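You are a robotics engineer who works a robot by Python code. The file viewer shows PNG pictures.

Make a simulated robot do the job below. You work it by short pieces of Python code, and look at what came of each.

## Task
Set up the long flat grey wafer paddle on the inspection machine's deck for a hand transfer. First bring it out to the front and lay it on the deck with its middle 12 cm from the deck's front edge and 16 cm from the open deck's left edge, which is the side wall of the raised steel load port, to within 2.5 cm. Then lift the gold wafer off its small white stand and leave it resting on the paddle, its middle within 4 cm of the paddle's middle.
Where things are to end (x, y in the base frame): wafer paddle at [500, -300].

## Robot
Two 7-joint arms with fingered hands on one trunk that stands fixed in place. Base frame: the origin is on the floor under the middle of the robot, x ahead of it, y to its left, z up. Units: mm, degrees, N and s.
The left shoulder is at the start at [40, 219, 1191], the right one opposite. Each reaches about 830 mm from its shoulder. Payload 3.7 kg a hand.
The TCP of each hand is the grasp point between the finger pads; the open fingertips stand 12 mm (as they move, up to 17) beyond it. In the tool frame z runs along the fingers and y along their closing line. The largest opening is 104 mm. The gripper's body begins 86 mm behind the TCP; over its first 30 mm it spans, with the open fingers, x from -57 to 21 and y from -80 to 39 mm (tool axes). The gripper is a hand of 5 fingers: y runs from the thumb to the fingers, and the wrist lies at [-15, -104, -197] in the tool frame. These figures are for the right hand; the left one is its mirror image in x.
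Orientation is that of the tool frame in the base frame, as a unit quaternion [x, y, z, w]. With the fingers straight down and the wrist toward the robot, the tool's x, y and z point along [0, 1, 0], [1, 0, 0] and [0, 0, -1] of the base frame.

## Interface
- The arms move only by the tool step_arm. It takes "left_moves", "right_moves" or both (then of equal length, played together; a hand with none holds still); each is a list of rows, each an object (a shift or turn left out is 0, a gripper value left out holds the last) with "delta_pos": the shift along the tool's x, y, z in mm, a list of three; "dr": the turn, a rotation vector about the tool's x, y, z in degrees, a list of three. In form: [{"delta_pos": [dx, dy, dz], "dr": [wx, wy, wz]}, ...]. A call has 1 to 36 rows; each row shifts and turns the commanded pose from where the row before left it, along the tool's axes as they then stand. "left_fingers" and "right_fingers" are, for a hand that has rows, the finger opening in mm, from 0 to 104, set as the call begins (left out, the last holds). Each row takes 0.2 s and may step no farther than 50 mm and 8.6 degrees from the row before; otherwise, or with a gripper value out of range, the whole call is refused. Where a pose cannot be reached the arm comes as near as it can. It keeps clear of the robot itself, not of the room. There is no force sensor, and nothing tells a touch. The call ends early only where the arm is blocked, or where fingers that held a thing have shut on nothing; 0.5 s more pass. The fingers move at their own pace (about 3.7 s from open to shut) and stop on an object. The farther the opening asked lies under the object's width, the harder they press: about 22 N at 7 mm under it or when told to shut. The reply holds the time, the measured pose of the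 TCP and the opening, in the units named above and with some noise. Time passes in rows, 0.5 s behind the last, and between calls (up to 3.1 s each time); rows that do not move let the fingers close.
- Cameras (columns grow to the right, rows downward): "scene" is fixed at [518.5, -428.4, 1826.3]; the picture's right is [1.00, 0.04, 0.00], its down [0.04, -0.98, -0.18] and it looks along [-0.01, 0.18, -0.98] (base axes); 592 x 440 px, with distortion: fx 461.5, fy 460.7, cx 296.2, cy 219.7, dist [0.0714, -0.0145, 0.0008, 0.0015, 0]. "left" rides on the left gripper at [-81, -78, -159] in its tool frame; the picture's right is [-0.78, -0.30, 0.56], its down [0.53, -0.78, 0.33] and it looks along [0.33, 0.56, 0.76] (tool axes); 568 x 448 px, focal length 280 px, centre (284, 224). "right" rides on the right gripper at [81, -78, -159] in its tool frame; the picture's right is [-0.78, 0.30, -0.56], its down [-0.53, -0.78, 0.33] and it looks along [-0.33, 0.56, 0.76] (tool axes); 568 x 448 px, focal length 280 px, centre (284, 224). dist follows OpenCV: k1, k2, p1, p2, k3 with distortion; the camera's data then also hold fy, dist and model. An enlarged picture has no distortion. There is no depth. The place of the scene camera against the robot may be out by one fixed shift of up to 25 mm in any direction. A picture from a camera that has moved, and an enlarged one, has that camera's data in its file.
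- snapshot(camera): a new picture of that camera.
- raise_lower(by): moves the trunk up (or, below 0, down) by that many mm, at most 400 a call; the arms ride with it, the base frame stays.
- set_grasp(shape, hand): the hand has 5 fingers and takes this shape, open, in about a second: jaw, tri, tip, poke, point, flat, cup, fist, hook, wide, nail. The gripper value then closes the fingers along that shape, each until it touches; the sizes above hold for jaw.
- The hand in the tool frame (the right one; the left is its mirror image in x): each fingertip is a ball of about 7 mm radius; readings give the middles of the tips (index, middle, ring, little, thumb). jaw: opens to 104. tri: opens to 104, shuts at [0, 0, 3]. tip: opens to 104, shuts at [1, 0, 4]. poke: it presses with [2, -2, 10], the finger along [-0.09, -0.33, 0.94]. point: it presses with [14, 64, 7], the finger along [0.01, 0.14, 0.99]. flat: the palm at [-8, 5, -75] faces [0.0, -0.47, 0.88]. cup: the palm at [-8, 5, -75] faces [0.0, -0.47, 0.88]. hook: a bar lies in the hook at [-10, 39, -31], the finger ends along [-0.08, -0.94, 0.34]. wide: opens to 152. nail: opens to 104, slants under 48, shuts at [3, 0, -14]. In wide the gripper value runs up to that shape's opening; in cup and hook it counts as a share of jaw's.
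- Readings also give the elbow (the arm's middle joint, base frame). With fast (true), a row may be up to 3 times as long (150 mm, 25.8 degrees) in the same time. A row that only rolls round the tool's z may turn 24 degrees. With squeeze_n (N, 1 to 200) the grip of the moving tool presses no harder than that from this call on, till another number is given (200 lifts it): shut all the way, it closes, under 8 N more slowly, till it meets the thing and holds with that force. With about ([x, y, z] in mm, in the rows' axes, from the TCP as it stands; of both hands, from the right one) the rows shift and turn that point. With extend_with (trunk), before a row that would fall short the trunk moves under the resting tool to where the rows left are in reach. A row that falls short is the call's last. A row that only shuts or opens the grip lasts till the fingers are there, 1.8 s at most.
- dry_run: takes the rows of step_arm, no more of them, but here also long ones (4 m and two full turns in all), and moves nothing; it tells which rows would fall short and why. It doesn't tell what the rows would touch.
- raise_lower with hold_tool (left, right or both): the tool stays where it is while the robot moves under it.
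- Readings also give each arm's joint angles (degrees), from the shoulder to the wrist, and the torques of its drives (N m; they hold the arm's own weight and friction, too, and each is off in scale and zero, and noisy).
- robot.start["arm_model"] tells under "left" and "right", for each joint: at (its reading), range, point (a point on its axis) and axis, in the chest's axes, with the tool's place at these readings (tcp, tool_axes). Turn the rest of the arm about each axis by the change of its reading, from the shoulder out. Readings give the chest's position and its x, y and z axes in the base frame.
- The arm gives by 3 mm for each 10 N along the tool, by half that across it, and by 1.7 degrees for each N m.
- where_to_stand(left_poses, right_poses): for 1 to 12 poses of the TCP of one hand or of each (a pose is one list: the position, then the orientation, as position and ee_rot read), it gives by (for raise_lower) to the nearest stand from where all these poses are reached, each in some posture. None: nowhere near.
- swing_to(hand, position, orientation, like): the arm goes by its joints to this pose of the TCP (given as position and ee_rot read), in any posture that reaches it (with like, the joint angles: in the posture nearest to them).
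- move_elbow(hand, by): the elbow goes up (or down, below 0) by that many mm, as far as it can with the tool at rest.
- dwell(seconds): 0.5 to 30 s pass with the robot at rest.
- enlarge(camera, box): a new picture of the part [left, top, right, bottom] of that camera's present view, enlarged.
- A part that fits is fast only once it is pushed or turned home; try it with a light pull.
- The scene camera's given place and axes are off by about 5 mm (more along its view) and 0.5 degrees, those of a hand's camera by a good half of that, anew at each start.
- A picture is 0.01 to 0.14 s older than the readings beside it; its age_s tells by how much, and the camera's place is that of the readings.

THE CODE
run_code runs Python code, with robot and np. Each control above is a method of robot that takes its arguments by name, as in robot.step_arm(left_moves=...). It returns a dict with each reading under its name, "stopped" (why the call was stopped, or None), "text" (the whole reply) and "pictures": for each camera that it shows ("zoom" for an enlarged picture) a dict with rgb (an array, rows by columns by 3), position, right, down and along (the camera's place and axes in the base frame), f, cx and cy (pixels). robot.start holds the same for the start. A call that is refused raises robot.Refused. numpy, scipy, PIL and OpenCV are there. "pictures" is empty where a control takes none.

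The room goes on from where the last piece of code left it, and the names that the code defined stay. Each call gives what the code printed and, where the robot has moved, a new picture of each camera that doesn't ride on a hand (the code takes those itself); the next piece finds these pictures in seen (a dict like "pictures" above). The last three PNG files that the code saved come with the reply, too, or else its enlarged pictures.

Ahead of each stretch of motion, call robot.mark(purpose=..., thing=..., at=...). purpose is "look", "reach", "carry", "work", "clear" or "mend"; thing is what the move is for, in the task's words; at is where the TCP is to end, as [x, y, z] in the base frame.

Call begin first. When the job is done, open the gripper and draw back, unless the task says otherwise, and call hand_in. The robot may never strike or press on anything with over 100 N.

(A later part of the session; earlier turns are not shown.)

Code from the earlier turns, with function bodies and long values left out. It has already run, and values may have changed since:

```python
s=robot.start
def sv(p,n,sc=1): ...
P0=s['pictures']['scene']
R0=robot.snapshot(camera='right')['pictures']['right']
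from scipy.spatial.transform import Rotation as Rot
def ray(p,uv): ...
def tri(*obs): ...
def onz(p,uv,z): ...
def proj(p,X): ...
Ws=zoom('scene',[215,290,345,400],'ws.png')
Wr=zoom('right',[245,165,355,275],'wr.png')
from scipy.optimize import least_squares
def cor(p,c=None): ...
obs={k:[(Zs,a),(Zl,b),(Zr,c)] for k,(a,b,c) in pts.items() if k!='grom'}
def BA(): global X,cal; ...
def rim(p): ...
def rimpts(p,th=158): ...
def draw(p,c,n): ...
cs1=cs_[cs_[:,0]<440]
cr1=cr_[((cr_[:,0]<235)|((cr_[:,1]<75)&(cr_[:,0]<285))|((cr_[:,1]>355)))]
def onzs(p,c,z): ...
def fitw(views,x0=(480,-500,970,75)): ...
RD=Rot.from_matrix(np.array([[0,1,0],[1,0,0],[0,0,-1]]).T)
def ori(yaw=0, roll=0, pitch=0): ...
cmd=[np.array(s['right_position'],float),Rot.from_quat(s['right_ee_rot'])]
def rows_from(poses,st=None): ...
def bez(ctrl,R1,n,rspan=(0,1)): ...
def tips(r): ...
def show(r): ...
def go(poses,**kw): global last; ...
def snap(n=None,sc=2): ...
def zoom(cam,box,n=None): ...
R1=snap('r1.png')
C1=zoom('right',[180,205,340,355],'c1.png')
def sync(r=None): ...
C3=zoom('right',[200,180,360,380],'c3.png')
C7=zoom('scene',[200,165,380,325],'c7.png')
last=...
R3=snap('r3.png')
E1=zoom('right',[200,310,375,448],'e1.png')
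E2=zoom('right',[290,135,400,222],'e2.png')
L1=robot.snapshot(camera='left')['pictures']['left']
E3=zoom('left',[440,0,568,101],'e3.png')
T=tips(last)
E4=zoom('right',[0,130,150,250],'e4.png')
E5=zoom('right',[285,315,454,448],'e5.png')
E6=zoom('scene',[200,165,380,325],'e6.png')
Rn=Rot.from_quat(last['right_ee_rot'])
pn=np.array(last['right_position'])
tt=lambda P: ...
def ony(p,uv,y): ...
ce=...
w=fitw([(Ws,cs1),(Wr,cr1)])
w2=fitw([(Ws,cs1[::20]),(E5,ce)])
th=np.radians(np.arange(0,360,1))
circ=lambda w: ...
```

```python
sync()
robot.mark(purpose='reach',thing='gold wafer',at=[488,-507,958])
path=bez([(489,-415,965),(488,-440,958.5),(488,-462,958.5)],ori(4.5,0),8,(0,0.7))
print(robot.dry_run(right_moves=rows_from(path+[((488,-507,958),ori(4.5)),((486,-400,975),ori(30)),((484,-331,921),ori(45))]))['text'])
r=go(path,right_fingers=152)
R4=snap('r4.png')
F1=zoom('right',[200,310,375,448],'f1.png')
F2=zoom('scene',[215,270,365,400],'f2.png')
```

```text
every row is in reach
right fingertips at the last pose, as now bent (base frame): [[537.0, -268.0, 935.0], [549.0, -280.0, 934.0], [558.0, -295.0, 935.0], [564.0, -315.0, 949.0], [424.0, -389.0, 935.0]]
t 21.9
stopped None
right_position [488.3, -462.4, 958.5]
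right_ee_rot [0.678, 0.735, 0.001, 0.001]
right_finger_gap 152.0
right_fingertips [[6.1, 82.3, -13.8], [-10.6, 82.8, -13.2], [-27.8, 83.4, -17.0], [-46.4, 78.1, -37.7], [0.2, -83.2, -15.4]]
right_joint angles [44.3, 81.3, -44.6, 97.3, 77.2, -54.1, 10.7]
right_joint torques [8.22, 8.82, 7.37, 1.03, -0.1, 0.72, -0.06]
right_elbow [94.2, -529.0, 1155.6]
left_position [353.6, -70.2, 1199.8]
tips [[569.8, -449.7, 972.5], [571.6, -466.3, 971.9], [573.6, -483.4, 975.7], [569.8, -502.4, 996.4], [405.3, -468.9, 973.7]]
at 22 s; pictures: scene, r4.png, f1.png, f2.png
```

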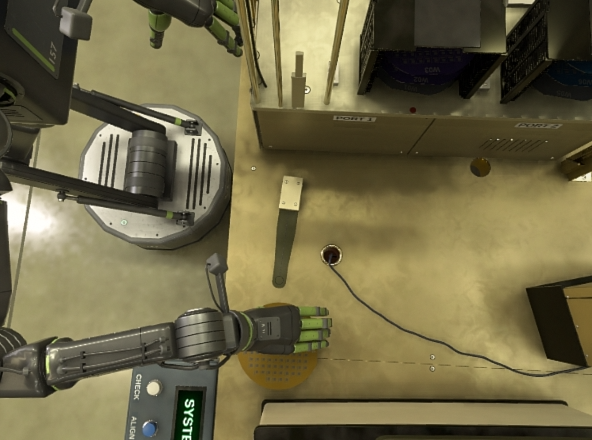

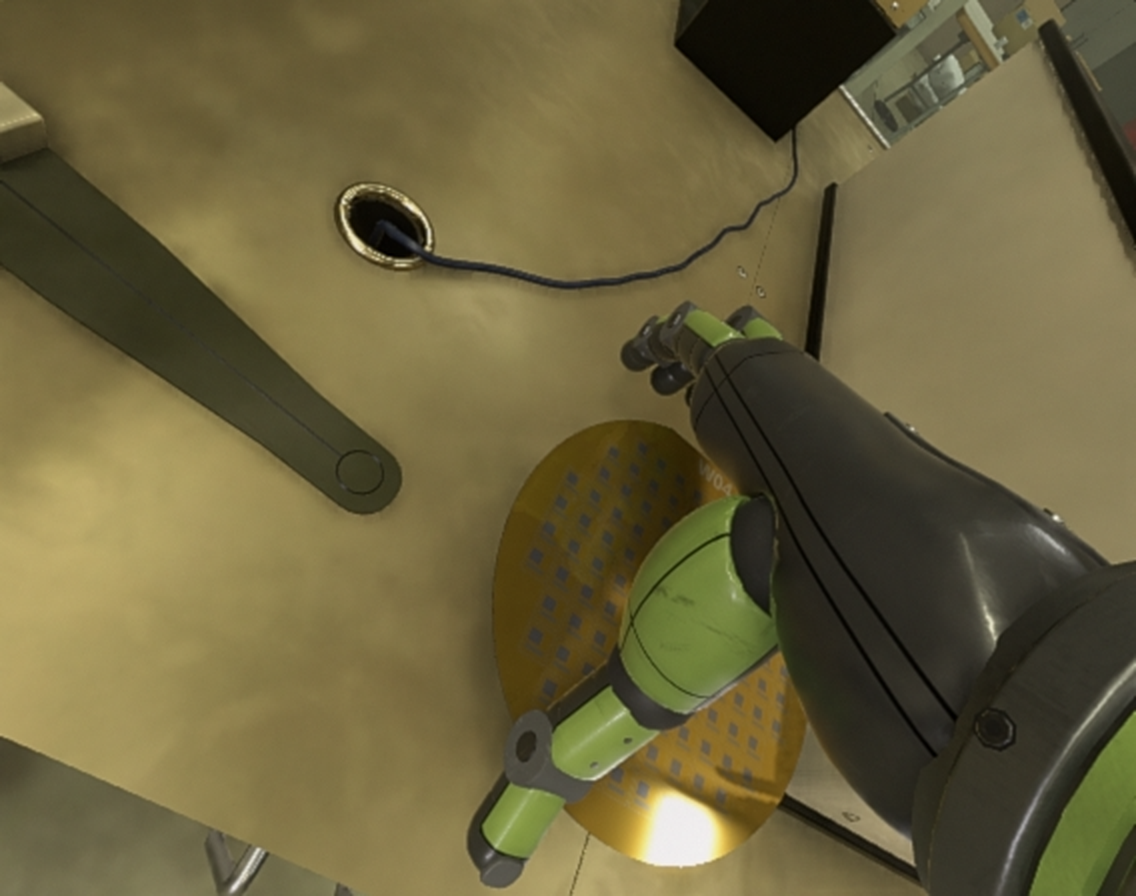

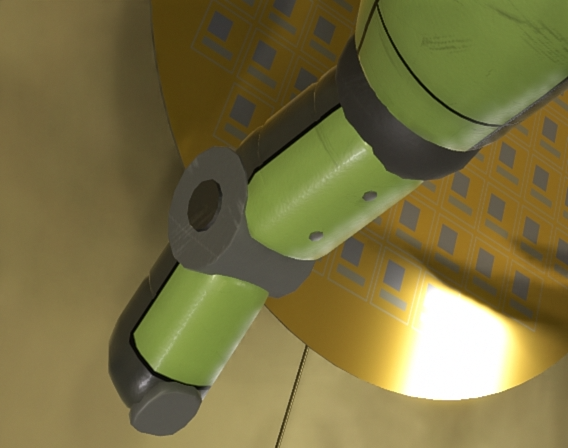

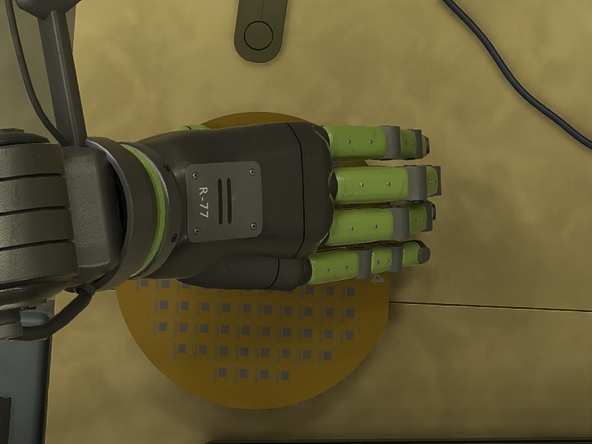

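```python
from scipy.ndimage import map_coordinates,gaussian_filter
def edgefind(p,P3,cen,rad=7,minmag=6):
    q=cor(p);uv=proj(q,P3);c=proj(q,cen)
    im=gaussian_filter(p['rgb'].astype(float),(0.8,0.8,0));out=[]
    tn=np.gradient(uv,axis=0);n=np.c_[tn[:,1],-tn[:,0]];n/=np.linalg.norm(n,axis=1)[:,None]
    s_=np.arange(-rad,rad+.01,.25)
    for u,d in zip(uv,n):
        pp=u+np.outer(s_,d)
        if pp.min()<1 or pp[:,0].max()>im.shape[1]-2 or pp[:,1].max()>im.shape[0]-2: out.append((np.nan,np.nan));continue
        v=np.stack([map_coordinates(im[...,k],[pp[:,1],pp[:,0]],order=1) for k in range(3)],1)
        g=np.linalg.norm(v[4:]-v[:-4],axis=1);i=g.argmax()
        out.append(pp[i+2] if g[i]>minmag else (np.nan,np.nan))
    return np.array(out)
F3=zoom('right',[200,195,460,445],'f3.png')
e=edgefind(F3,circ(w2),w2[:3])
sel=np.r_[28:145:2,178:255:2];e3=e[sel];e3=e3[~np.isnan(e3[:,0])]
draw(F3,e3,'d1.png')
w3=fitw([(Ws,cs1[::10]),(F3,e3)]);fitw([(E5,ce),(F3,e3[::6])]);
so=least_squares(lambda x:np.linalg.norm(onzs(F3,e3,x[2])[:,:2]-x[:2],axis=1)-75,w3[:3],loss='soft_l1',f_scale=.3);print(so.x)
```

```text
[ 491.33 -511.61  965.1    75.8 ] 0.27713934386587624
[ 484.24 -501.06  978.07   69.55] 0.3418841090469016
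[ 490.47968269 -509.98412222  966.93587814]
at 22 s; pictures: f3.png, d1.png
```

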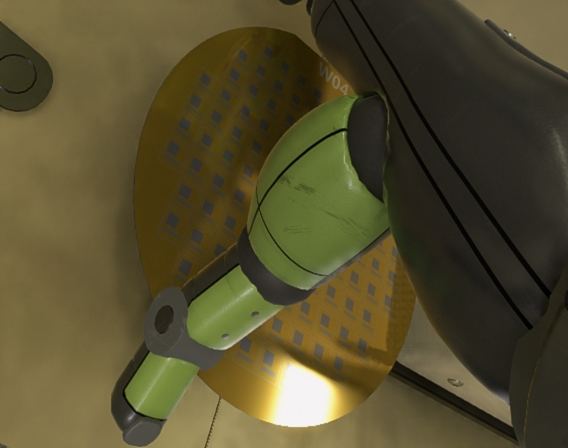

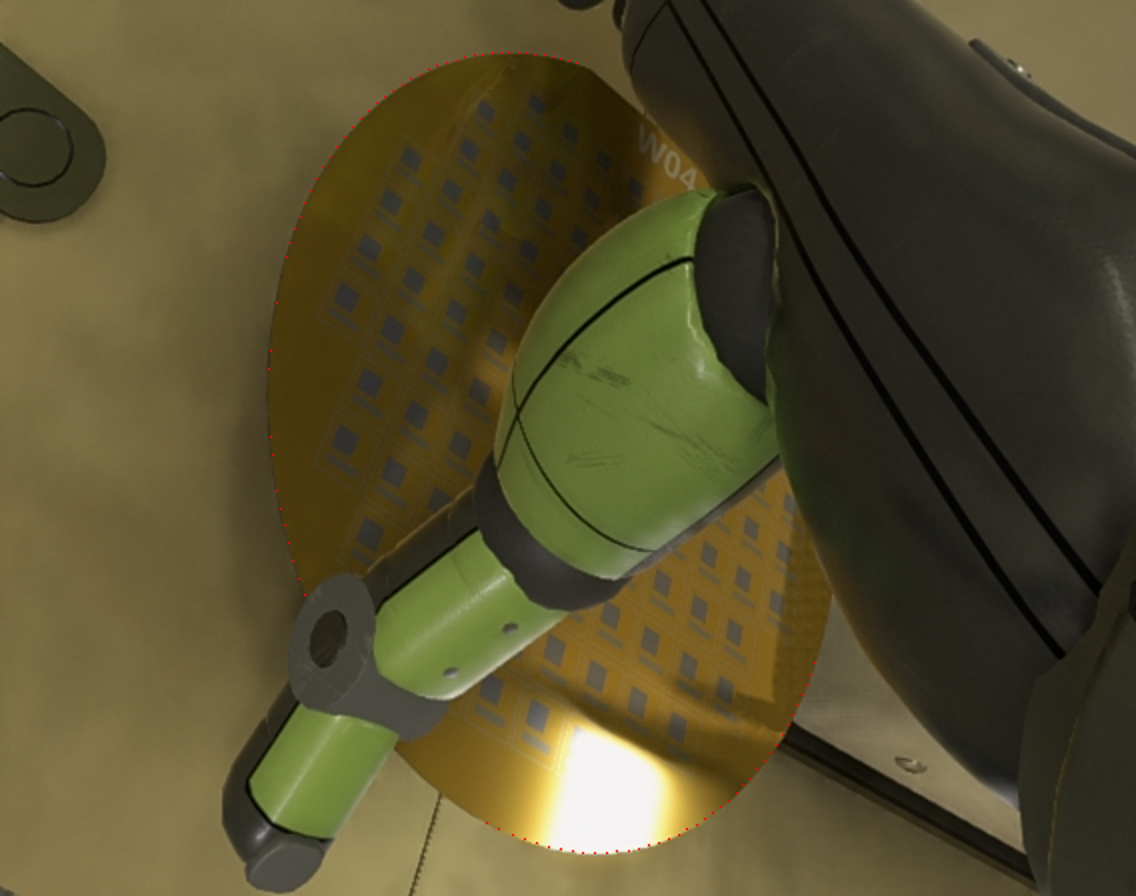

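```python
sync()
r=go(bez([(487.3,-509,956.6)],ori(2.5,0),6))
def wfit(p,x0,sel,name=None,rad=9):
    # free pose of a 75 mm circle: centre and two tilts
    def C(x,a=th): return x[:3]+Rot.from_rotvec([x[3],x[4],0],degrees=True).apply(np.c_[75*np.cos(a),75*np.sin(a),0*a])
    x=np.array(x0,float)
    for rd in (rad,3):
        e=edgefind(p,C(x),x[:3],rd)[sel];e=e[~np.isnan(e[:,0])]
        q=cor(p);d=q['along']+np.outer((e[:,0]-q['cx'])/q['f'],q['right'])+np.outer((e[:,1]-q['cy'])/q['f'],q['down'])
        def res(x):
            n=Rot.from_rotvec([x[3],x[4],0],degrees=True).apply([0,0,1])
            P=q['position']+d*(((x[:3]-q['position'])@n)/(d@n))[:,None]
            return np.linalg.norm(P-x[:3],axis=1)-75
        so=least_squares(res,x,loss='cauchy',f_scale=.3);x=so.x
    if name: draw(p,proj(q,C(x))[::2],name)
    print('wafer',x.round(2),len(e),np.median(abs(so.fun)).round(2));return x
F4=zoom('right',[170,175,430,445],'f4.png')
wa=wfit(F4,(490.5,-510.5,967,0,0),np.r_[26:165,198:265])
if abs(wa[2]-967)<3 and np.hypot(wa[0]-490.5,wa[1]+511)<7:
    r=go([tuple(cmd)]*3,right_fingers=130,squeeze_n=8)
    F5=zoom('right',[170,175,430,445],'f5.png')
    wb=wfit(F5,wa,np.r_[26:165,198:265],'d1.png')
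```

```text
t 23.5
stopped None
right_position [488.2, -506.8, 958.5]
right_ee_rot [0.689, 0.725, -0.001, 0.003]
right_finger_gap 152.0
right_fingertips [[6.1, 82.3, -13.8], [-10.6, 82.8, -13.2], [-27.8, 83.4, -17.0], [-46.4, 78.1, -37.7], [0.2, -83.2, -15.4]]
right_joint angles [43.4, 82.5, -43.9, 90.3, 82.1, -52.7, 3.3]
right_joint torques [8.82, 8.91, 7.29, 0.46, -0.05, 0.65, -0.07]
right_elbow [89.2, -532.6, 1158.8]
left_position [353.4, -70.3, 1199.8]
tips [[570.0, -496.4, 972.5], [571.4, -513.1, 972.0], [572.9, -530.2, 975.9], [568.4, -549.0, 996.7], [405.1, -510.7, 973.7]]
wafer [ 4.9044e+02 -5.1048e+02  9.6733e+02 -5.9000e-01 -6.0000e-02] 160 0.07
t 25.3
stopped None
right_position [488.3, -506.5, 958.7]
right_ee_rot [0.689, 0.725, -0.002, 0.002]
right_finger_gap 140.6
right_fingertips [[5.9, 74.7, -9.8], [-11.9, 72.2, -4.9], [-27.8, 72.3, -8.2], [-43.2, 67.2, -26.7], [0.4, -72.8, -8.0]]
right_joint angles [43.5, 82.4, -43.9, 90.2, 82.0, -52.8, 3.3]
right_joint torques [8.0, 8.52, 6.61, 0.46, 0.03, 0.54, -0.13]
right_elbow [88.8, -531.8, 1158.1]
left_position [353.5, -70.1, 1199.9]
tips [[562.6, -496.8, 968.5], [561.0, -514.7, 963.7], [561.9, -530.5, 967.0], [557.6, -546.1, 985.6], [415.6, -509.8, 966.7]]
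wafer [ 486.   -510.04  970.56   -1.91   -8.  ] 166 0.07
at 25 s; pictures: scene, f4.png, f5.png, d1.png
```

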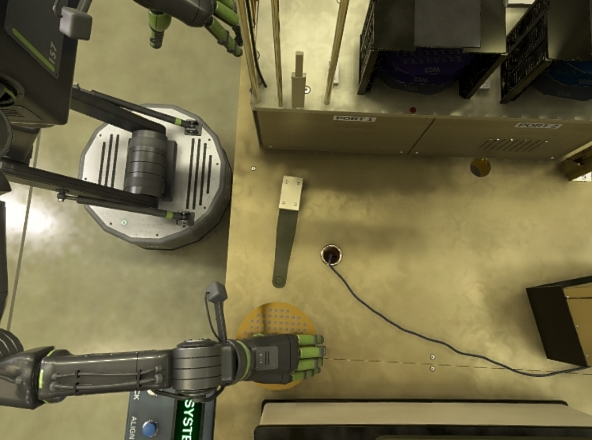

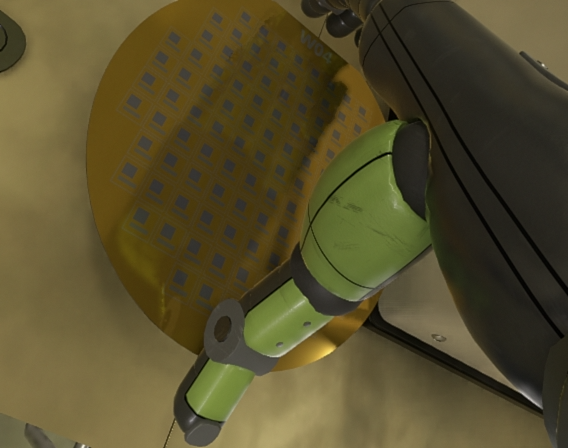

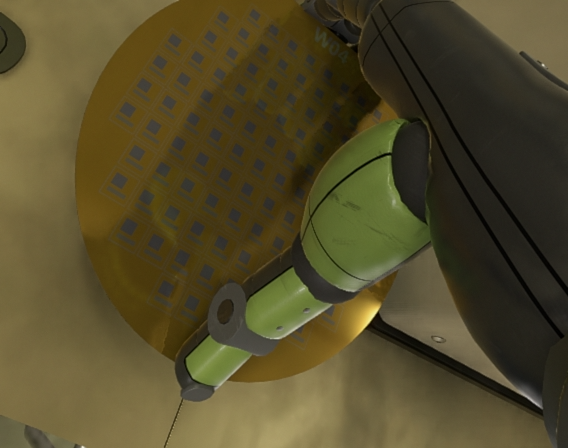

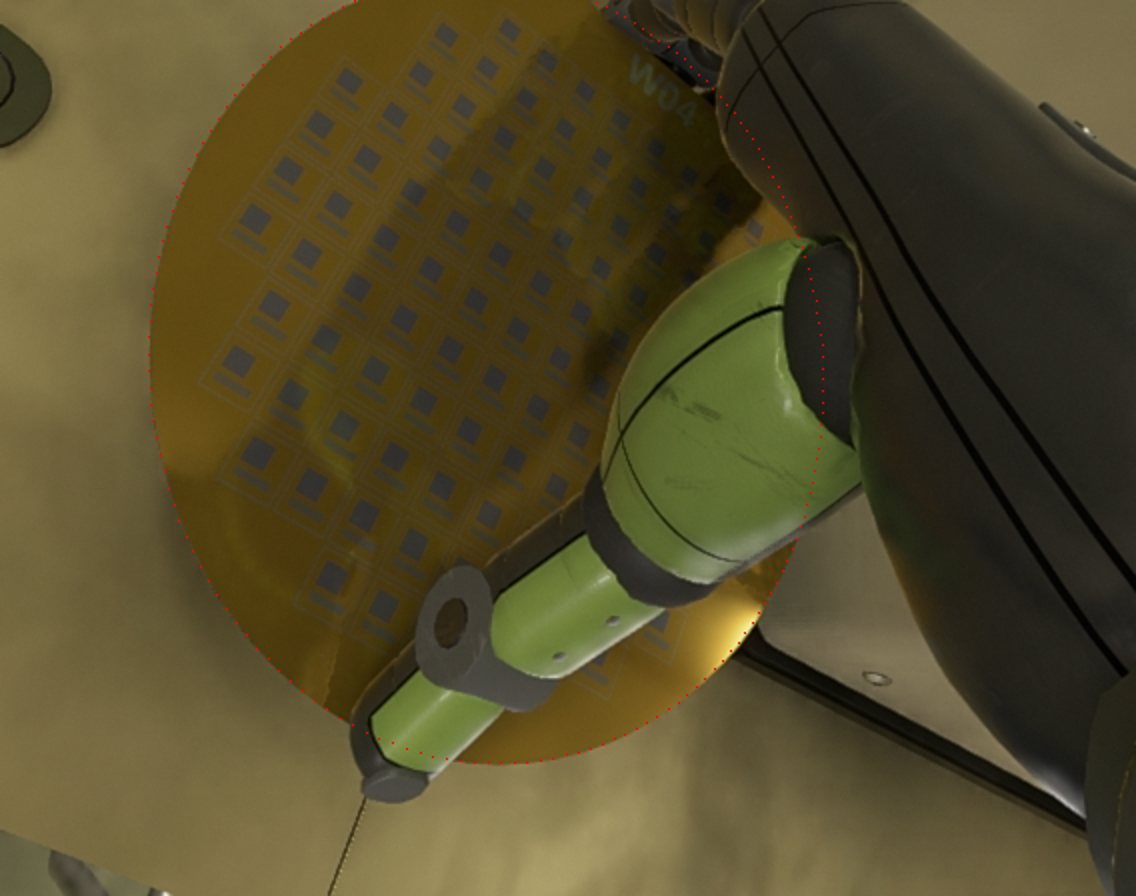

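```python
rr=robot.snapshot(camera='right');print({k:v for k,v in rr.items() if k!='pictures'})
G1=zoom('right',[215,330,335,425],'g1.png')
G2=zoom('right',[280,140,380,219],'g2.png')
G3=zoom('scene',[215,280,365,400],'g3.png')
# rays in the tool frame
R0t=Rot.from_quat(s['right_ee_rot']);p0t=np.array(s['right_position'])
def tray(p,uv):
    q=dict(p);q.update(position=R0['position'],right=R0['right'],down=R0['down'],along=R0['along'])
    o,d=ray(cor(q),uv);return R0t.inv().apply(o-p0t),R0t.inv().apply(d)
for p,uv,tp in [(C3,(262,305),(-0.3,-27.6,2.7)),(C1,(297,381),(0.1,-39.1,3)),(R0,(258.3,346),(0.3,-59.5,1)),(F5,(226,311),(0.4,-72.8,-8)),(E1,(191,195),(1.8,-82.8,-13.3)),(F1,(204,206),(0.2,-83.2,-15.4))]:
    o,d=tray(p,uv);out=[]
    for x in (8,11,14,17):
        P=o+d*(x-o[0])/d[0];v=np.array(tp)-P
        out.append((x,P[1:].round(1).tolist(),round(float(np.hypot(v[1],v[2])),1),round(float(np.degrees(np.arctan2(-v[1],v[2]))))))
    print(out)
```

```text
{'stopped': None, 'text': 'taken', 'taken': ''}
[(8, [-36.8, -18.1], 22.8, -24), (11, [-38.6, -23.8], 28.7, -23), (14, [-40.4, -29.5], 34.7, -22), (17, [-42.2, -35.2], 40.6, -21)]
[(8, [-46.2, -17.9], 22.1, -19), (11, [-47.6, -23.6], 28.0, -18), (14, [-49.1, -29.3], 33.8, -17), (17, [-50.5, -35.0], 39.7, -17)]
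[(8, [-53.4, -16.4], 18.4, 19), (11, [-54.6, -22.1], 23.6, 12), (14, [-55.7, -27.9], 29.1, 7), (17, [-56.8, -33.6], 34.7, 4)]
[(8, [-61.3, -28.7], 23.7, 29), (11, [-62.1, -34.0], 28.1, 22), (14, [-62.9, -39.3], 32.8, 18), (17, [-63.8, -44.5], 37.6, 14)]
[(8, [-65.0, -25.3], 21.5, 56), (11, [-65.7, -30.7], 24.4, 45), (14, [-66.3, -36.1], 28.1, 36), (17, [-67.0, -41.5], 32.3, 29)]
[(8, [-66.2, -30.0], 22.4, 49), (11, [-66.8, -35.2], 25.7, 40), (14, [-67.4, -40.4], 29.6, 32), (17, [-68.1, -45.6], 33.8, 27)]
at 25 s; pictures: g1.png, g2.png, g3.png
```

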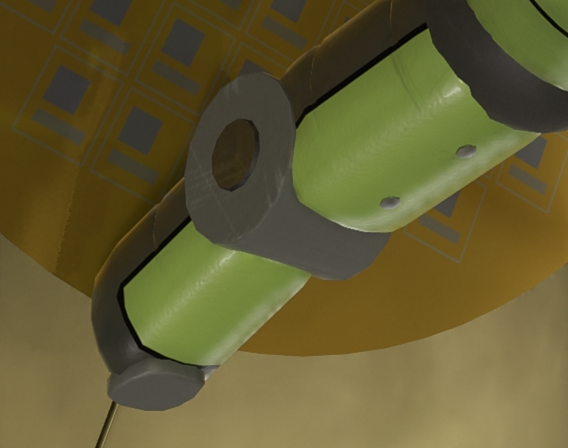

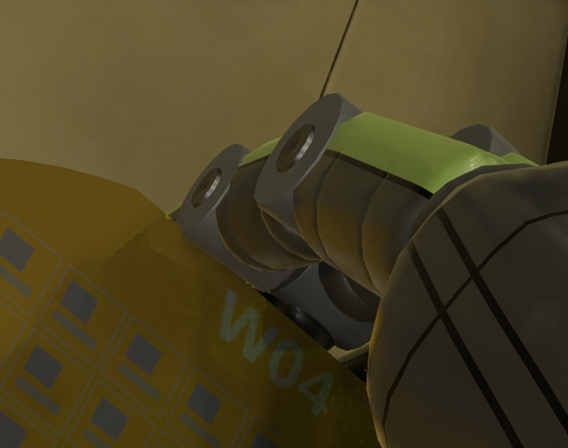

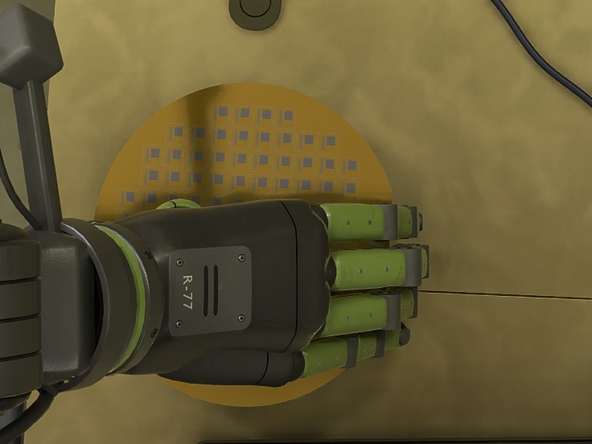

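```python
robot.mark(purpose='mend',thing='gold wafer',at=[484,-508,950])
r=go([tuple(cmd)],right_fingers=152)
F6=zoom('right',[160,160,430,445],'f6.png')
SEL=np.r_[26:165,198:265]
wc=wfit(F6,(488.5,-510.5,967.3,-.6,0),SEL,'d1.png')
G3=zoom('scene',[215,280,365,400],'g3.png')
```

```text
t 26.5
stopped None
right_position [488.3, -506.6, 958.0]
right_ee_rot [0.689, 0.725, -0.001, 0.003]
right_finger_gap 151.7
right_fingertips [[6.2, 83.2, -14.0], [-11.6, 82.7, -12.8], [-27.9, 82.9, -17.0], [-45.2, 76.4, -36.4], [0.3, -84.1, -15.3]]
right_joint angles [43.4, 82.4, -43.9, 90.3, 82.0, -52.6, 3.3]
right_joint torques [8.09, 9.58, 7.07, 0.77, 0.06, 0.72, -0.09]
right_elbow [88.8, -531.8, 1158.1]
left_position [353.6, -70.3, 1199.8]
tips [[571.0, -496.1, 972.2], [571.4, -513.9, 971.1], [572.5, -530.1, 975.4], [566.8, -547.6, 994.9], [404.2, -510.5, 973.1]]
wafer [ 4.8357e+02 -5.0948e+02  9.6747e+02 -3.6000e-01 -3.0000e-02] 206 0.07
at 27 s; pictures: scene, f6.png, d1.png, g3.png
```

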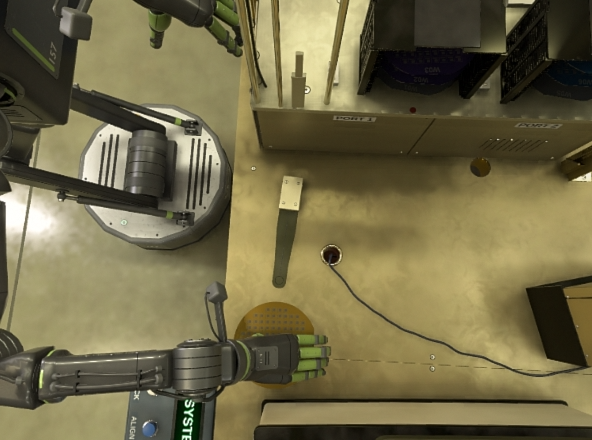

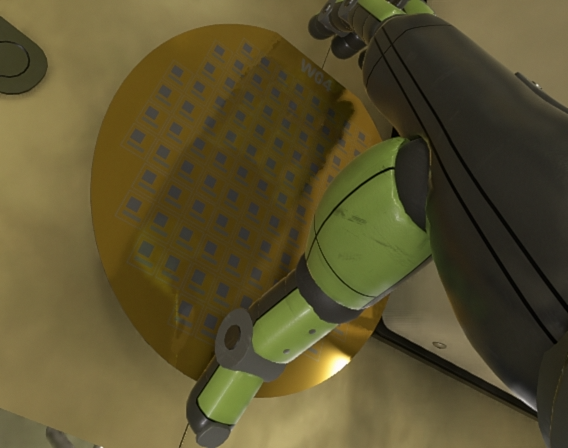

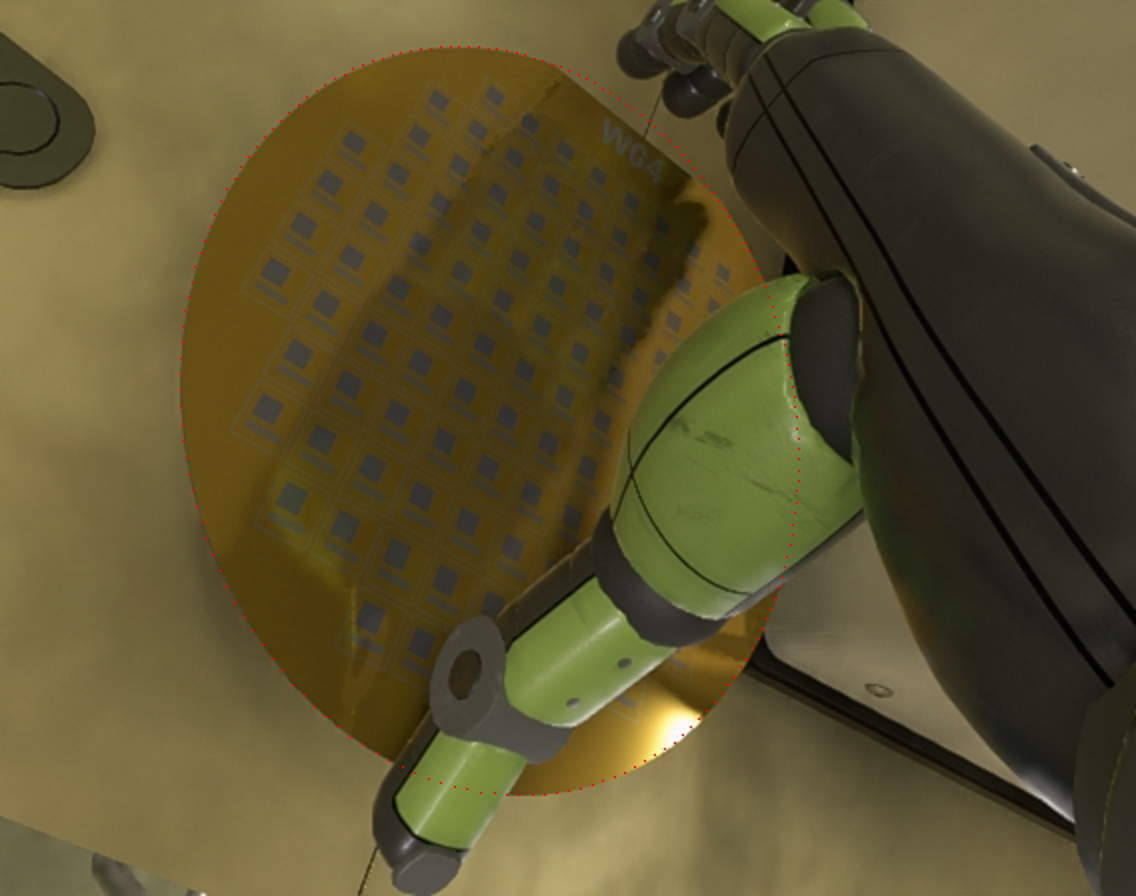

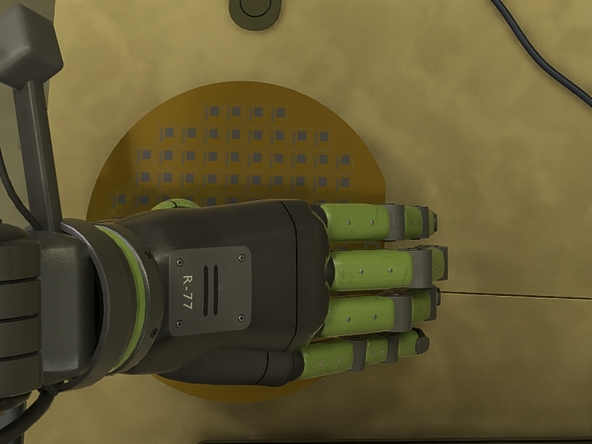

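```python
def wtool(x,r=None):
    r=r or last;R=Rot.from_quat(r['right_ee_rot']);p=np.array(r['right_position'])
    c=R.inv().apply(x[:3]-p);n=R.inv().apply(Rot.from_rotvec([x[3],x[4],0],degrees=True).apply([0,0,1]))
    u=np.array([0,1.,0])-n*n[1];u/=np.linalg.norm(u)
    print('in tool: centre',c.round(1),'near',(c-75*u).round(1),'far',(c+69.2*u).round(1),'n',n.round(3));return c,n
wtool(wc)
print(onzs(F6,np.array([(278,34),(344,88)]),wc[2]))
sync()
r=go(bez([(479,-506.5,958),(478.6,-506.5,951.3)],ori(2.5,0,1.5),4))
F7=zoom('right',[160,150,430,445],'f7.png');wd=wfit(F7,wc,SEL);wtool(wd)
```

```text
in tool: centre [-2.7 -4.8 -9.5] near [ -2.7 -79.8  -9.7] far [-2.7 64.4 -9.3] n [ 0.001  0.002 -1.   ]
[[ 551.77231619 -480.26546722  967.47257956]
 [ 552.71668254 -526.1216562   967.47257956]]
t 27.7
stopped None
right_position [479.2, -506.3, 950.4]
right_ee_rot [0.692, 0.721, 0.007, 0.004]
right_finger_gap 151.7
right_fingertips [[6.2, 83.2, -14.0], [-11.6, 82.7, -12.8], [-27.9, 82.9, -17.0], [-46.3, 78.7, -37.9], [0.3, -84.1, -15.3]]
right_joint angles [40.6, 85.5, -44.9, 92.7, 83.6, -47.9, 4.7]
right_joint torques [8.2, 9.34, 7.28, 0.16, 0.1, 0.65, -0.12]
right_elbow [74.3, -531.9, 1169.7]
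left_position [353.7, -70.2, 1199.8]
tips [[561.8, -496.8, 965.7], [562.1, -514.6, 964.4], [562.9, -530.9, 968.6], [559.1, -549.5, 989.3], [394.9, -509.5, 964.4]]
wafer [ 4.8470e+02 -5.0987e+02  9.6741e+02 -5.3000e-01 -6.0000e-01] 202 0.09
in tool: centre [ -3.7   5.6 -16.9] near [ -3.7 -69.4 -17.4] far [ -3.7  74.8 -16.6] n [ 0.014  0.006 -1.   ]
at 28 s; pictures: scene, f7.png
```

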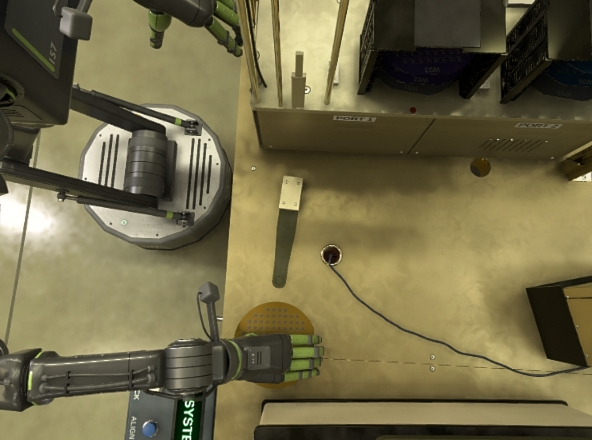

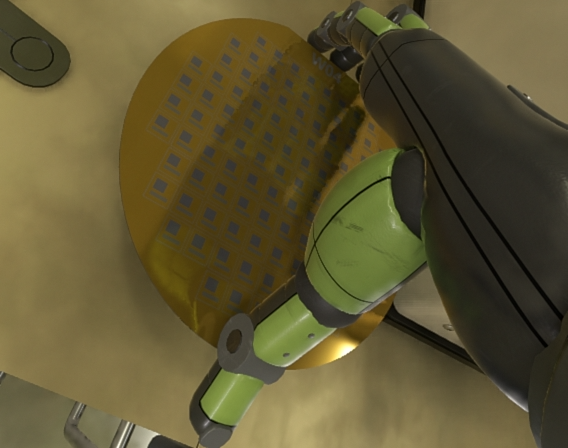

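```python
r=go([tuple(cmd)]*2,right_fingers=144,squeeze_n=5)
F8=zoom('right',[160,150,430,445],'f8.png');we=wfit(F8,wd,SEL);wtool(we)
G1=zoom('right',[215,350,335,445],'g1.png')
G2=zoom('right',[280,140,380,219],'g2.png')
```

```text
t 28.6
stopped None
right_position [478.1, -507.9, 950.8]
right_ee_rot [0.692, 0.721, 0.007, 0.004]
right_finger_gap 149.2
right_fingertips [[6.3, 80.5, -12.8], [-11.1, 80.7, -12.6], [-27.0, 80.6, -15.8], [-44.3, 73.1, -32.0], [-0.2, -81.7, -13.3]]
right_joint angles [40.7, 85.5, -44.8, 92.6, 83.6, -48.1, 4.6]
right_joint torques [7.22, 8.88, 6.36, 0.19, 0.06, 0.36, -0.12]
right_elbow [74.3, -531.9, 1169.7]
left_position [353.5, -70.2, 1199.9]
tips [[558.1, -498.4, 964.9], [559.0, -515.7, 964.6], [559.5, -531.6, 967.8], [552.5, -549.3, 983.8], [396.3, -511.5, 962.8]]
wafer [ 4.8450e+02 -5.1023e+02  9.6852e+02 -6.3000e-01 -1.2100e+00] 202 0.09
in tool: centre [ -2.5   6.6 -17.6] near [ -2.5 -68.4 -17.3] far [ -2.5  75.8 -18. ] n [ 0.016 -0.005 -1.   ]
at 29 s; pictures: scene, f8.png, g1.png, g2.png
```

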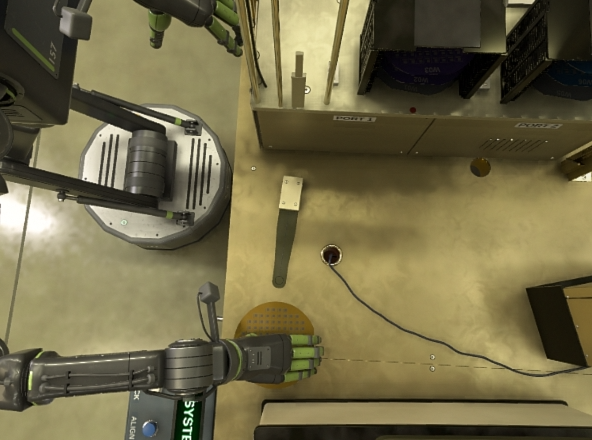

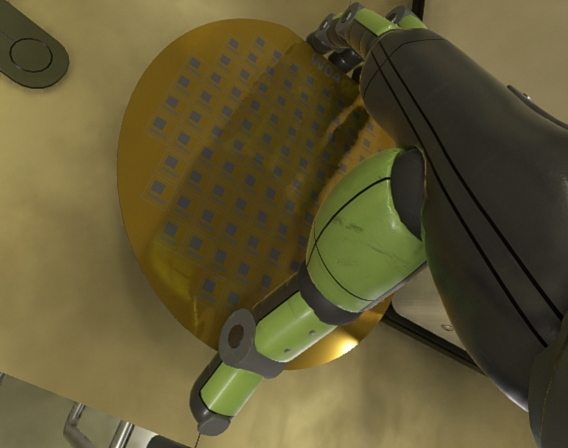

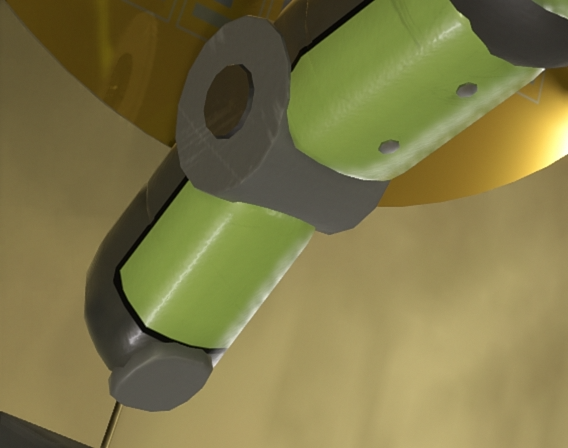

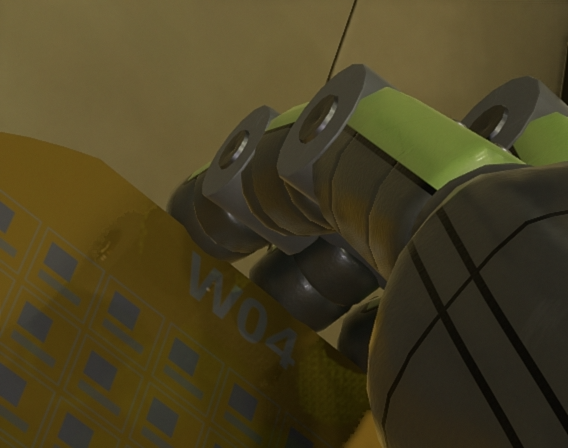

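```python
robot.mark(purpose='carry',thing='gold wafer',at=[484,-335,916])
r=go(bez([cmd[0]+[0,0,5]],cmd[1],3))
F9=zoom('right',[160,150,430,445],'f9.png');wf=wfit(F9,we+[0,0,5,0,0],SEL,'d1.png');wtool(wf)
G1b=zoom('right',[215,350,335,445],'g1.png')
def tview(p):
    # the picture with its camera at a fixed nominal pose (tool down at the origin), free of reading noise
    Rr=RD*R0t.inv();q=dict(p);q.update(position=Rr.apply(R0['position']-p0t),right=Rr.apply(R0['right']),down=Rr.apply(R0['down']),along=Rr.apply(R0['along']));return q
for p in (F7,F8,F9): xin=wfit(tview(p),(6,-3,17,-1,0),SEL)
```

```text
t 29.7
stopped None
right_position [478.4, -507.6, 954.8]
right_ee_rot [0.692, 0.721, 0.007, 0.004]
right_finger_gap 146.8
right_fingertips [[5.9, 79.3, -10.8], [-10.6, 78.2, -11.2], [-28.0, 81.4, -15.0], [-42.8, 69.6, -28.8], [-0.4, -78.9, -12.0]]
right_joint angles [41.0, 85.6, -44.5, 92.7, 83.8, -48.7, 4.6]
right_joint torques [7.59, 9.75, 7.11, 0.4, 0.03, 0.64, -0.1]
right_elbow [75.8, -534.5, 1174.4]
left_position [353.4, -70.3, 1199.8]
tips [[557.2, -498.5, 966.9], [556.8, -515.0, 967.2], [560.6, -532.3, 971.0], [549.2, -547.6, 984.5], [399.4, -511.3, 965.6]]
wafer [ 4.801e+02 -5.103e+02  9.680e+02 -7.600e-01 -2.500e+00] 204 0.08
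in tool: centre [ -2.7   1.8 -13.2] near [ -2.7 -73.2 -11.1] far [ -2.7  71.  -15.1] n [ 0.019 -0.027 -0.999]
wafer [ 5.13 -1.58 16.92 -0.68  0.51] 199 0.09
wafer [ 4.78 -1.35 16.14 -0.84 -0.11] 199 0.1
wafer [ 2.16 -1.68 12.84 -1.08 -1.43] 201 0.11
at 30 s; pictures: scene, f9.png, d1.png, g1.png
```

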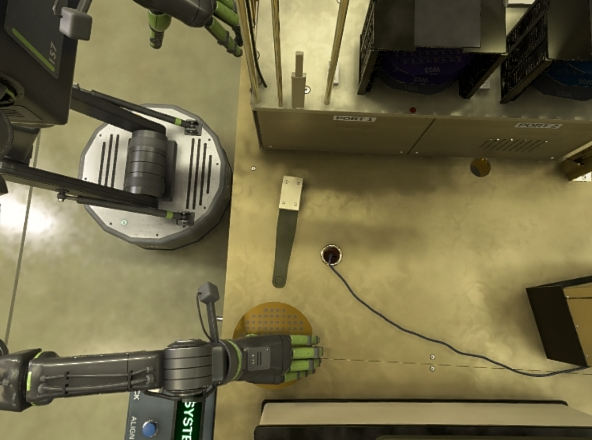

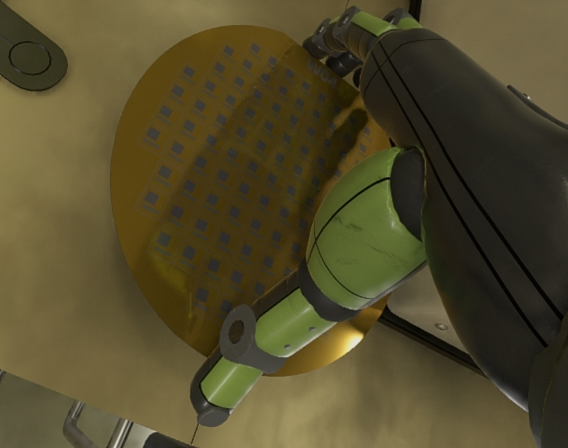

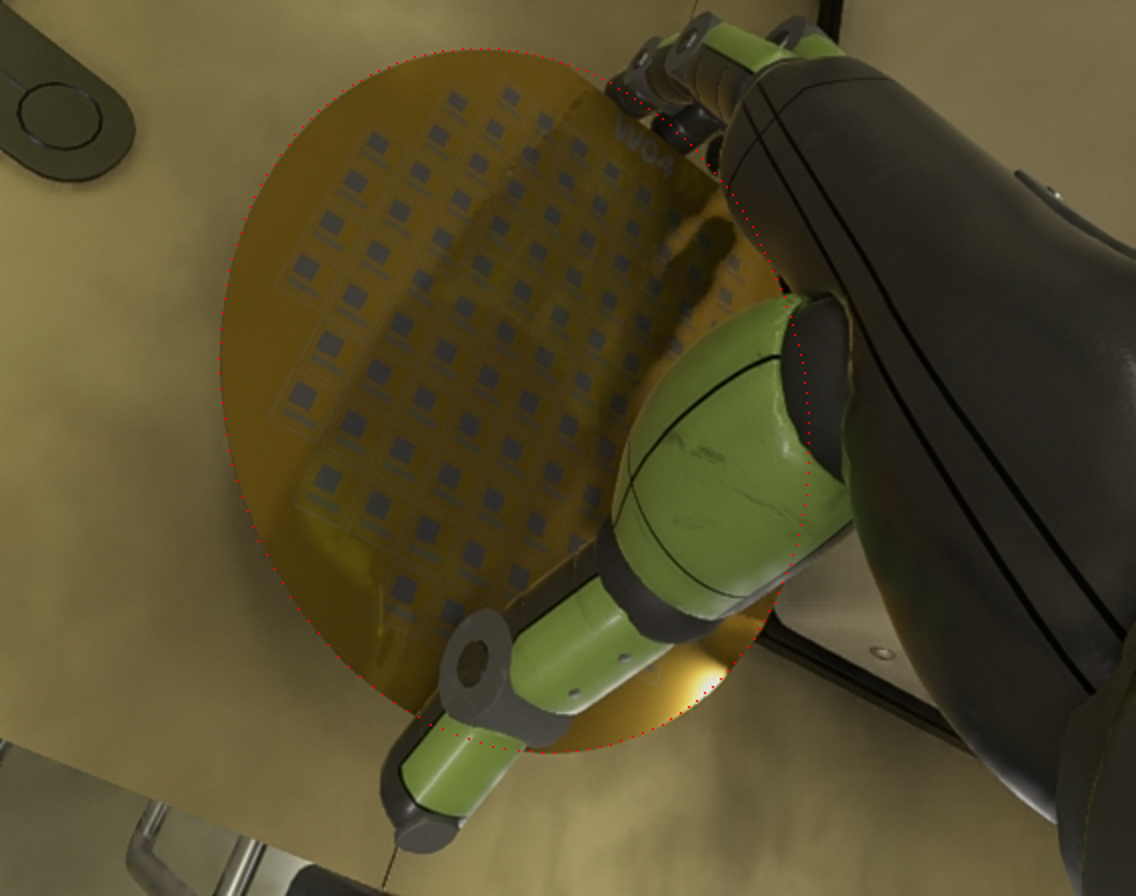

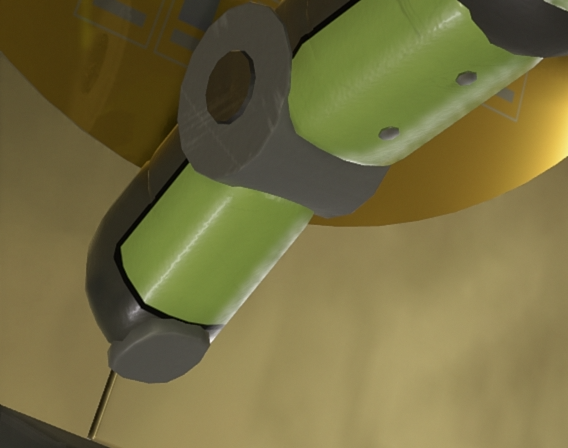

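```python
print('panel back corner',tri((cor(P0),(218,358)),(cor(R0),(285,294))))
print('panel front corner',tri((cor(P0),(135,359)),(cor(R0),(235,388))))
print('white button',tri((cor(P0),(154,387.5)),(cor(R0),(288.5,373))),'blue',tri((cor(P0),(149.5,428.5)),(cor(R0),(322,388))))
print('handle',tri((cor(R0),(212,289)),(cor(R4),(107,418))),tri((cor(R0),(250,310)),(cor(R4),(172,444))))
def onx(p,uv,x):
    o,d=tray(p,uv);return (o+d*(x-o[0])/d[0]).round(1)
print('thumb underside, gap 34',[onx(C3,uv,0).tolist() for uv in [(245,325),(262,340),(312,357),(365,383),(410,368),(470,335),(520,308)]])
print('thumb underside, gap 62',[onx(R1,(u/2,v/2),0).tolist() for u,v in [(510,685),(580,711),(635,717),(690,690),(770,645)]])
print('heel/cuff',[onx(R1,(u/2,v/2),-12).tolist() for u,v in [(800,700),(850,780),(915,845),(930,890)]])
print('index DIP,PIP',onx(C3,(298,93),16),onx(C3,(347,41),16.5))
def side(yaw,down): return ori(yaw,0,90-down)
W=[((478,-507,995),ori(2.5,0,1.5)),((420,-470,1020),side(-15,55)),((385,-455,975),side(-30,18)),((426,-479,968),side(-30,18)),((426,-479,1010),side(-30,-10)),((426,-318,1000),side(-15,-10)),((426,-318,960),side(-15,12)),((426,-318,937),side(-15,38)),((400,-310,940),side(-15,58))]
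print(robot.dry_run(right_moves=rows_from(W))['text'])
for q,S in W: print(q,'wrist',(q+S.apply([-15,-104,-197])).round(),'cam',(q+S.apply([85.6,-85.8,-169.6])).round())
```

```text
panel back corner (array([ 373.5, -548.4,  912.7]), [3.8, 3.8])
panel front corner (array([ 211.1, -553.7,  862.9]), [7.9, 7.9])
white button (array([ 260.9, -602.7,  911.2]), [0.6, 0.6]) blue (array([ 261.5, -672.3,  914.6]), [0.7, 0.7])
handle (array([ 361. , -455.5,  780.7]), [10.5, 10.5]) (array([ 360.5, -536.8,  776.2]), [22.1, 22.1])
thumb underside, gap 34 [[0.0, -37.4, 2.8], [0.0, -42.1, -9.4], [0.0, -46.9, -34.3], [0.0, -52.4, -55.0], [0.0, -49.4, -66.9], [0.0, -43.7, -80.3], [0.0, -39.6, -90.3]]
thumb underside, gap 62 [[0.0, -48.3, 4.6], [0.0, -54.8, -36.1], [0.0, -55.5, -57.1], [0.0, -49.7, -72.1], [0.0, -41.5, -90.4]]
heel/cuff [[-12.0, -46.9, -88.5], [-12.0, -59.5, -98.8], [-12.0, -66.7, -108.8], [-12.0, -71.6, -110.5]]
index DIP,PIP [16.  30.7 -9.7] [ 16.5  41.5 -30.9]
right hand would fall short: row 9 (row 9: joint 4 at its end (1 is at the shoulder); short by 4.0 mm and 2.0 degrees; the last pose is in reach with the trunk moved by -300.0 mm; with extend_with the robot looks for a place from which the rows are in reach)
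right fingertips at the last pose, as now bent (base frame): [[460.0, -321.0, 991.0], [456.0, -338.0, 991.0], [451.0, -354.0, 995.0], [431.0, -364.0, 1001.0], [328.0, -292.0, 908.0]]
(478, -507, 995) wrist [ 370. -527. 1189.] cam [ 384. -425. 1162.]
(420, -470, 1020) wrist [ 225. -433. 1122.] cam [ 280. -344. 1110.]
(385, -455, 975) wrist [ 187. -358.  937.] cam [ 265. -287.  946.]
(426, -479, 968) wrist [ 228. -382.  930.] cam [ 306. -311.  939.]
(426, -479, 1010) wrist [ 266. -404.  873.] cam [ 337. -329.  896.]
(426, -318, 1000) wrist [ 252. -287.  863.] cam [ 301. -196.  886.]
(426, -318, 960) wrist [ 215. -277.  899.] cam [ 271. -188.  911.]
(426, -318, 937) wrist [ 210. -276.  976.] cam [ 268. -187.  974.]
(400, -310, 940) wrist [ 210. -275. 1052.] cam [ 265. -185. 1038.]
at 30 s; pictures: scene
```

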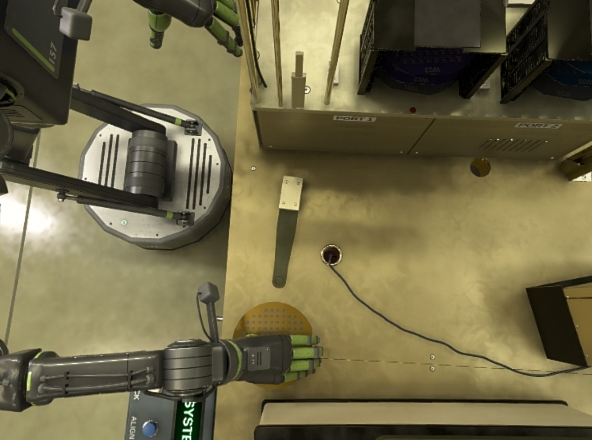

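```python
robot.mark(purpose='mend',thing='gold wafer',at=[455,-490,1010])
r=go([tuple(cmd)],right_fingers=152)
r=go(bez([(478.4,-507,990),(470,-500,1005),(455,-490,1015)],ori(-3,0,10),6,(0.4,1)))
r=robot.set_grasp(shape='tri',hand='right');last=r;show(r)
H1=zoom('right',[190,130,460,400],'h1.png');wg=wfit(H1,(480,-510,967.4,-.5,0),np.r_[28:150],'d1.png')
H2=zoom('scene',[215,290,345,400],'h2.png')
```

```text
t 30.5
stopped None
right_position [478.4, -507.7, 954.4]
right_ee_rot [0.692, 0.721, 0.007, 0.004]
right_finger_gap 150.7
right_fingertips [[5.5, 80.9, -12.8], [-10.3, 81.8, -13.1], [-28.5, 83.3, -17.1], [-43.8, 71.3, -31.6], [-0.1, -82.2, -13.9]]
right_joint angles [41.0, 85.6, -44.6, 92.7, 83.8, -48.6, 4.6]
right_joint torques [7.48, 10.29, 7.33, 0.71, 0.01, 0.78, -0.06]
right_elbow [75.8, -534.5, 1174.4]
left_position [353.6, -70.4, 1199.8]
tips [[558.8, -498.9, 968.5], [560.3, -514.7, 968.7], [562.5, -532.8, 972.7], [550.9, -548.7, 986.9], [396.1, -511.2, 967.0]]
t 32.2
stopped None
right_position [454.1, -492.3, 1015.3]
right_ee_rot [0.724, 0.684, 0.06, 0.062]
right_finger_gap 151.8
right_fingertips [[5.7, 82.0, -14.3], [-11.0, 82.7, -12.7], [-28.5, 83.3, -17.1], [-46.0, 77.2, -37.1], [-0.6, -83.5, -14.6]]
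right_joint angles [45.2, 98.7, -50.2, 108.4, 76.8, -39.0, 24.1]
right_joint torques [5.55, 8.96, 7.29, -0.26, -0.15, 0.71, -0.02]
right_elbow [26.2, -536.7, 1227.2]
left_position [353.9, -70.6, 1199.7]
tips [[532.6, -491.1, 1043.5], [532.6, -507.8, 1042.0], [531.5, -525.3, 1046.4], [521.1, -542.3, 1065.0], [369.4, -488.1, 1015.3]]
t 33.1
stopped None
right_position [453.9, -491.8, 1015.2]
right_ee_rot [0.724, 0.684, 0.059, 0.061]
right_finger_gap 99.1
right_fingertips [[7.4, 59.6, 2.8], [-8.9, 61.3, 3.3], [-25.5, -7.4, -51.4], [-37.7, -9.1, -54.2], [1.5, -59.7, 1.3]]
right_joint angles [45.1, 98.7, -50.1, 108.4, 76.8, -39.1, 24.1]
right_joint torques [5.6, 9.03, 7.23, -0.4, -0.15, 0.72, -0.05]
right_elbow [26.2, -536.7, 1227.2]
left_position [353.6, -70.3, 1199.9]
tips [[513.4, -487.8, 1022.5], [514.3, -504.2, 1022.3], [436.5, -516.5, 1064.6], [433.7, -528.5, 1067.0], [395.5, -487.0, 1003.8]]
wafer [ 4.8121e+02 -5.1178e+02  9.6563e+02 -1.1600e+00 -6.6000e-01] 122 0.1
at 33 s; pictures: scene, h1.png, d1.png, h2.png
```

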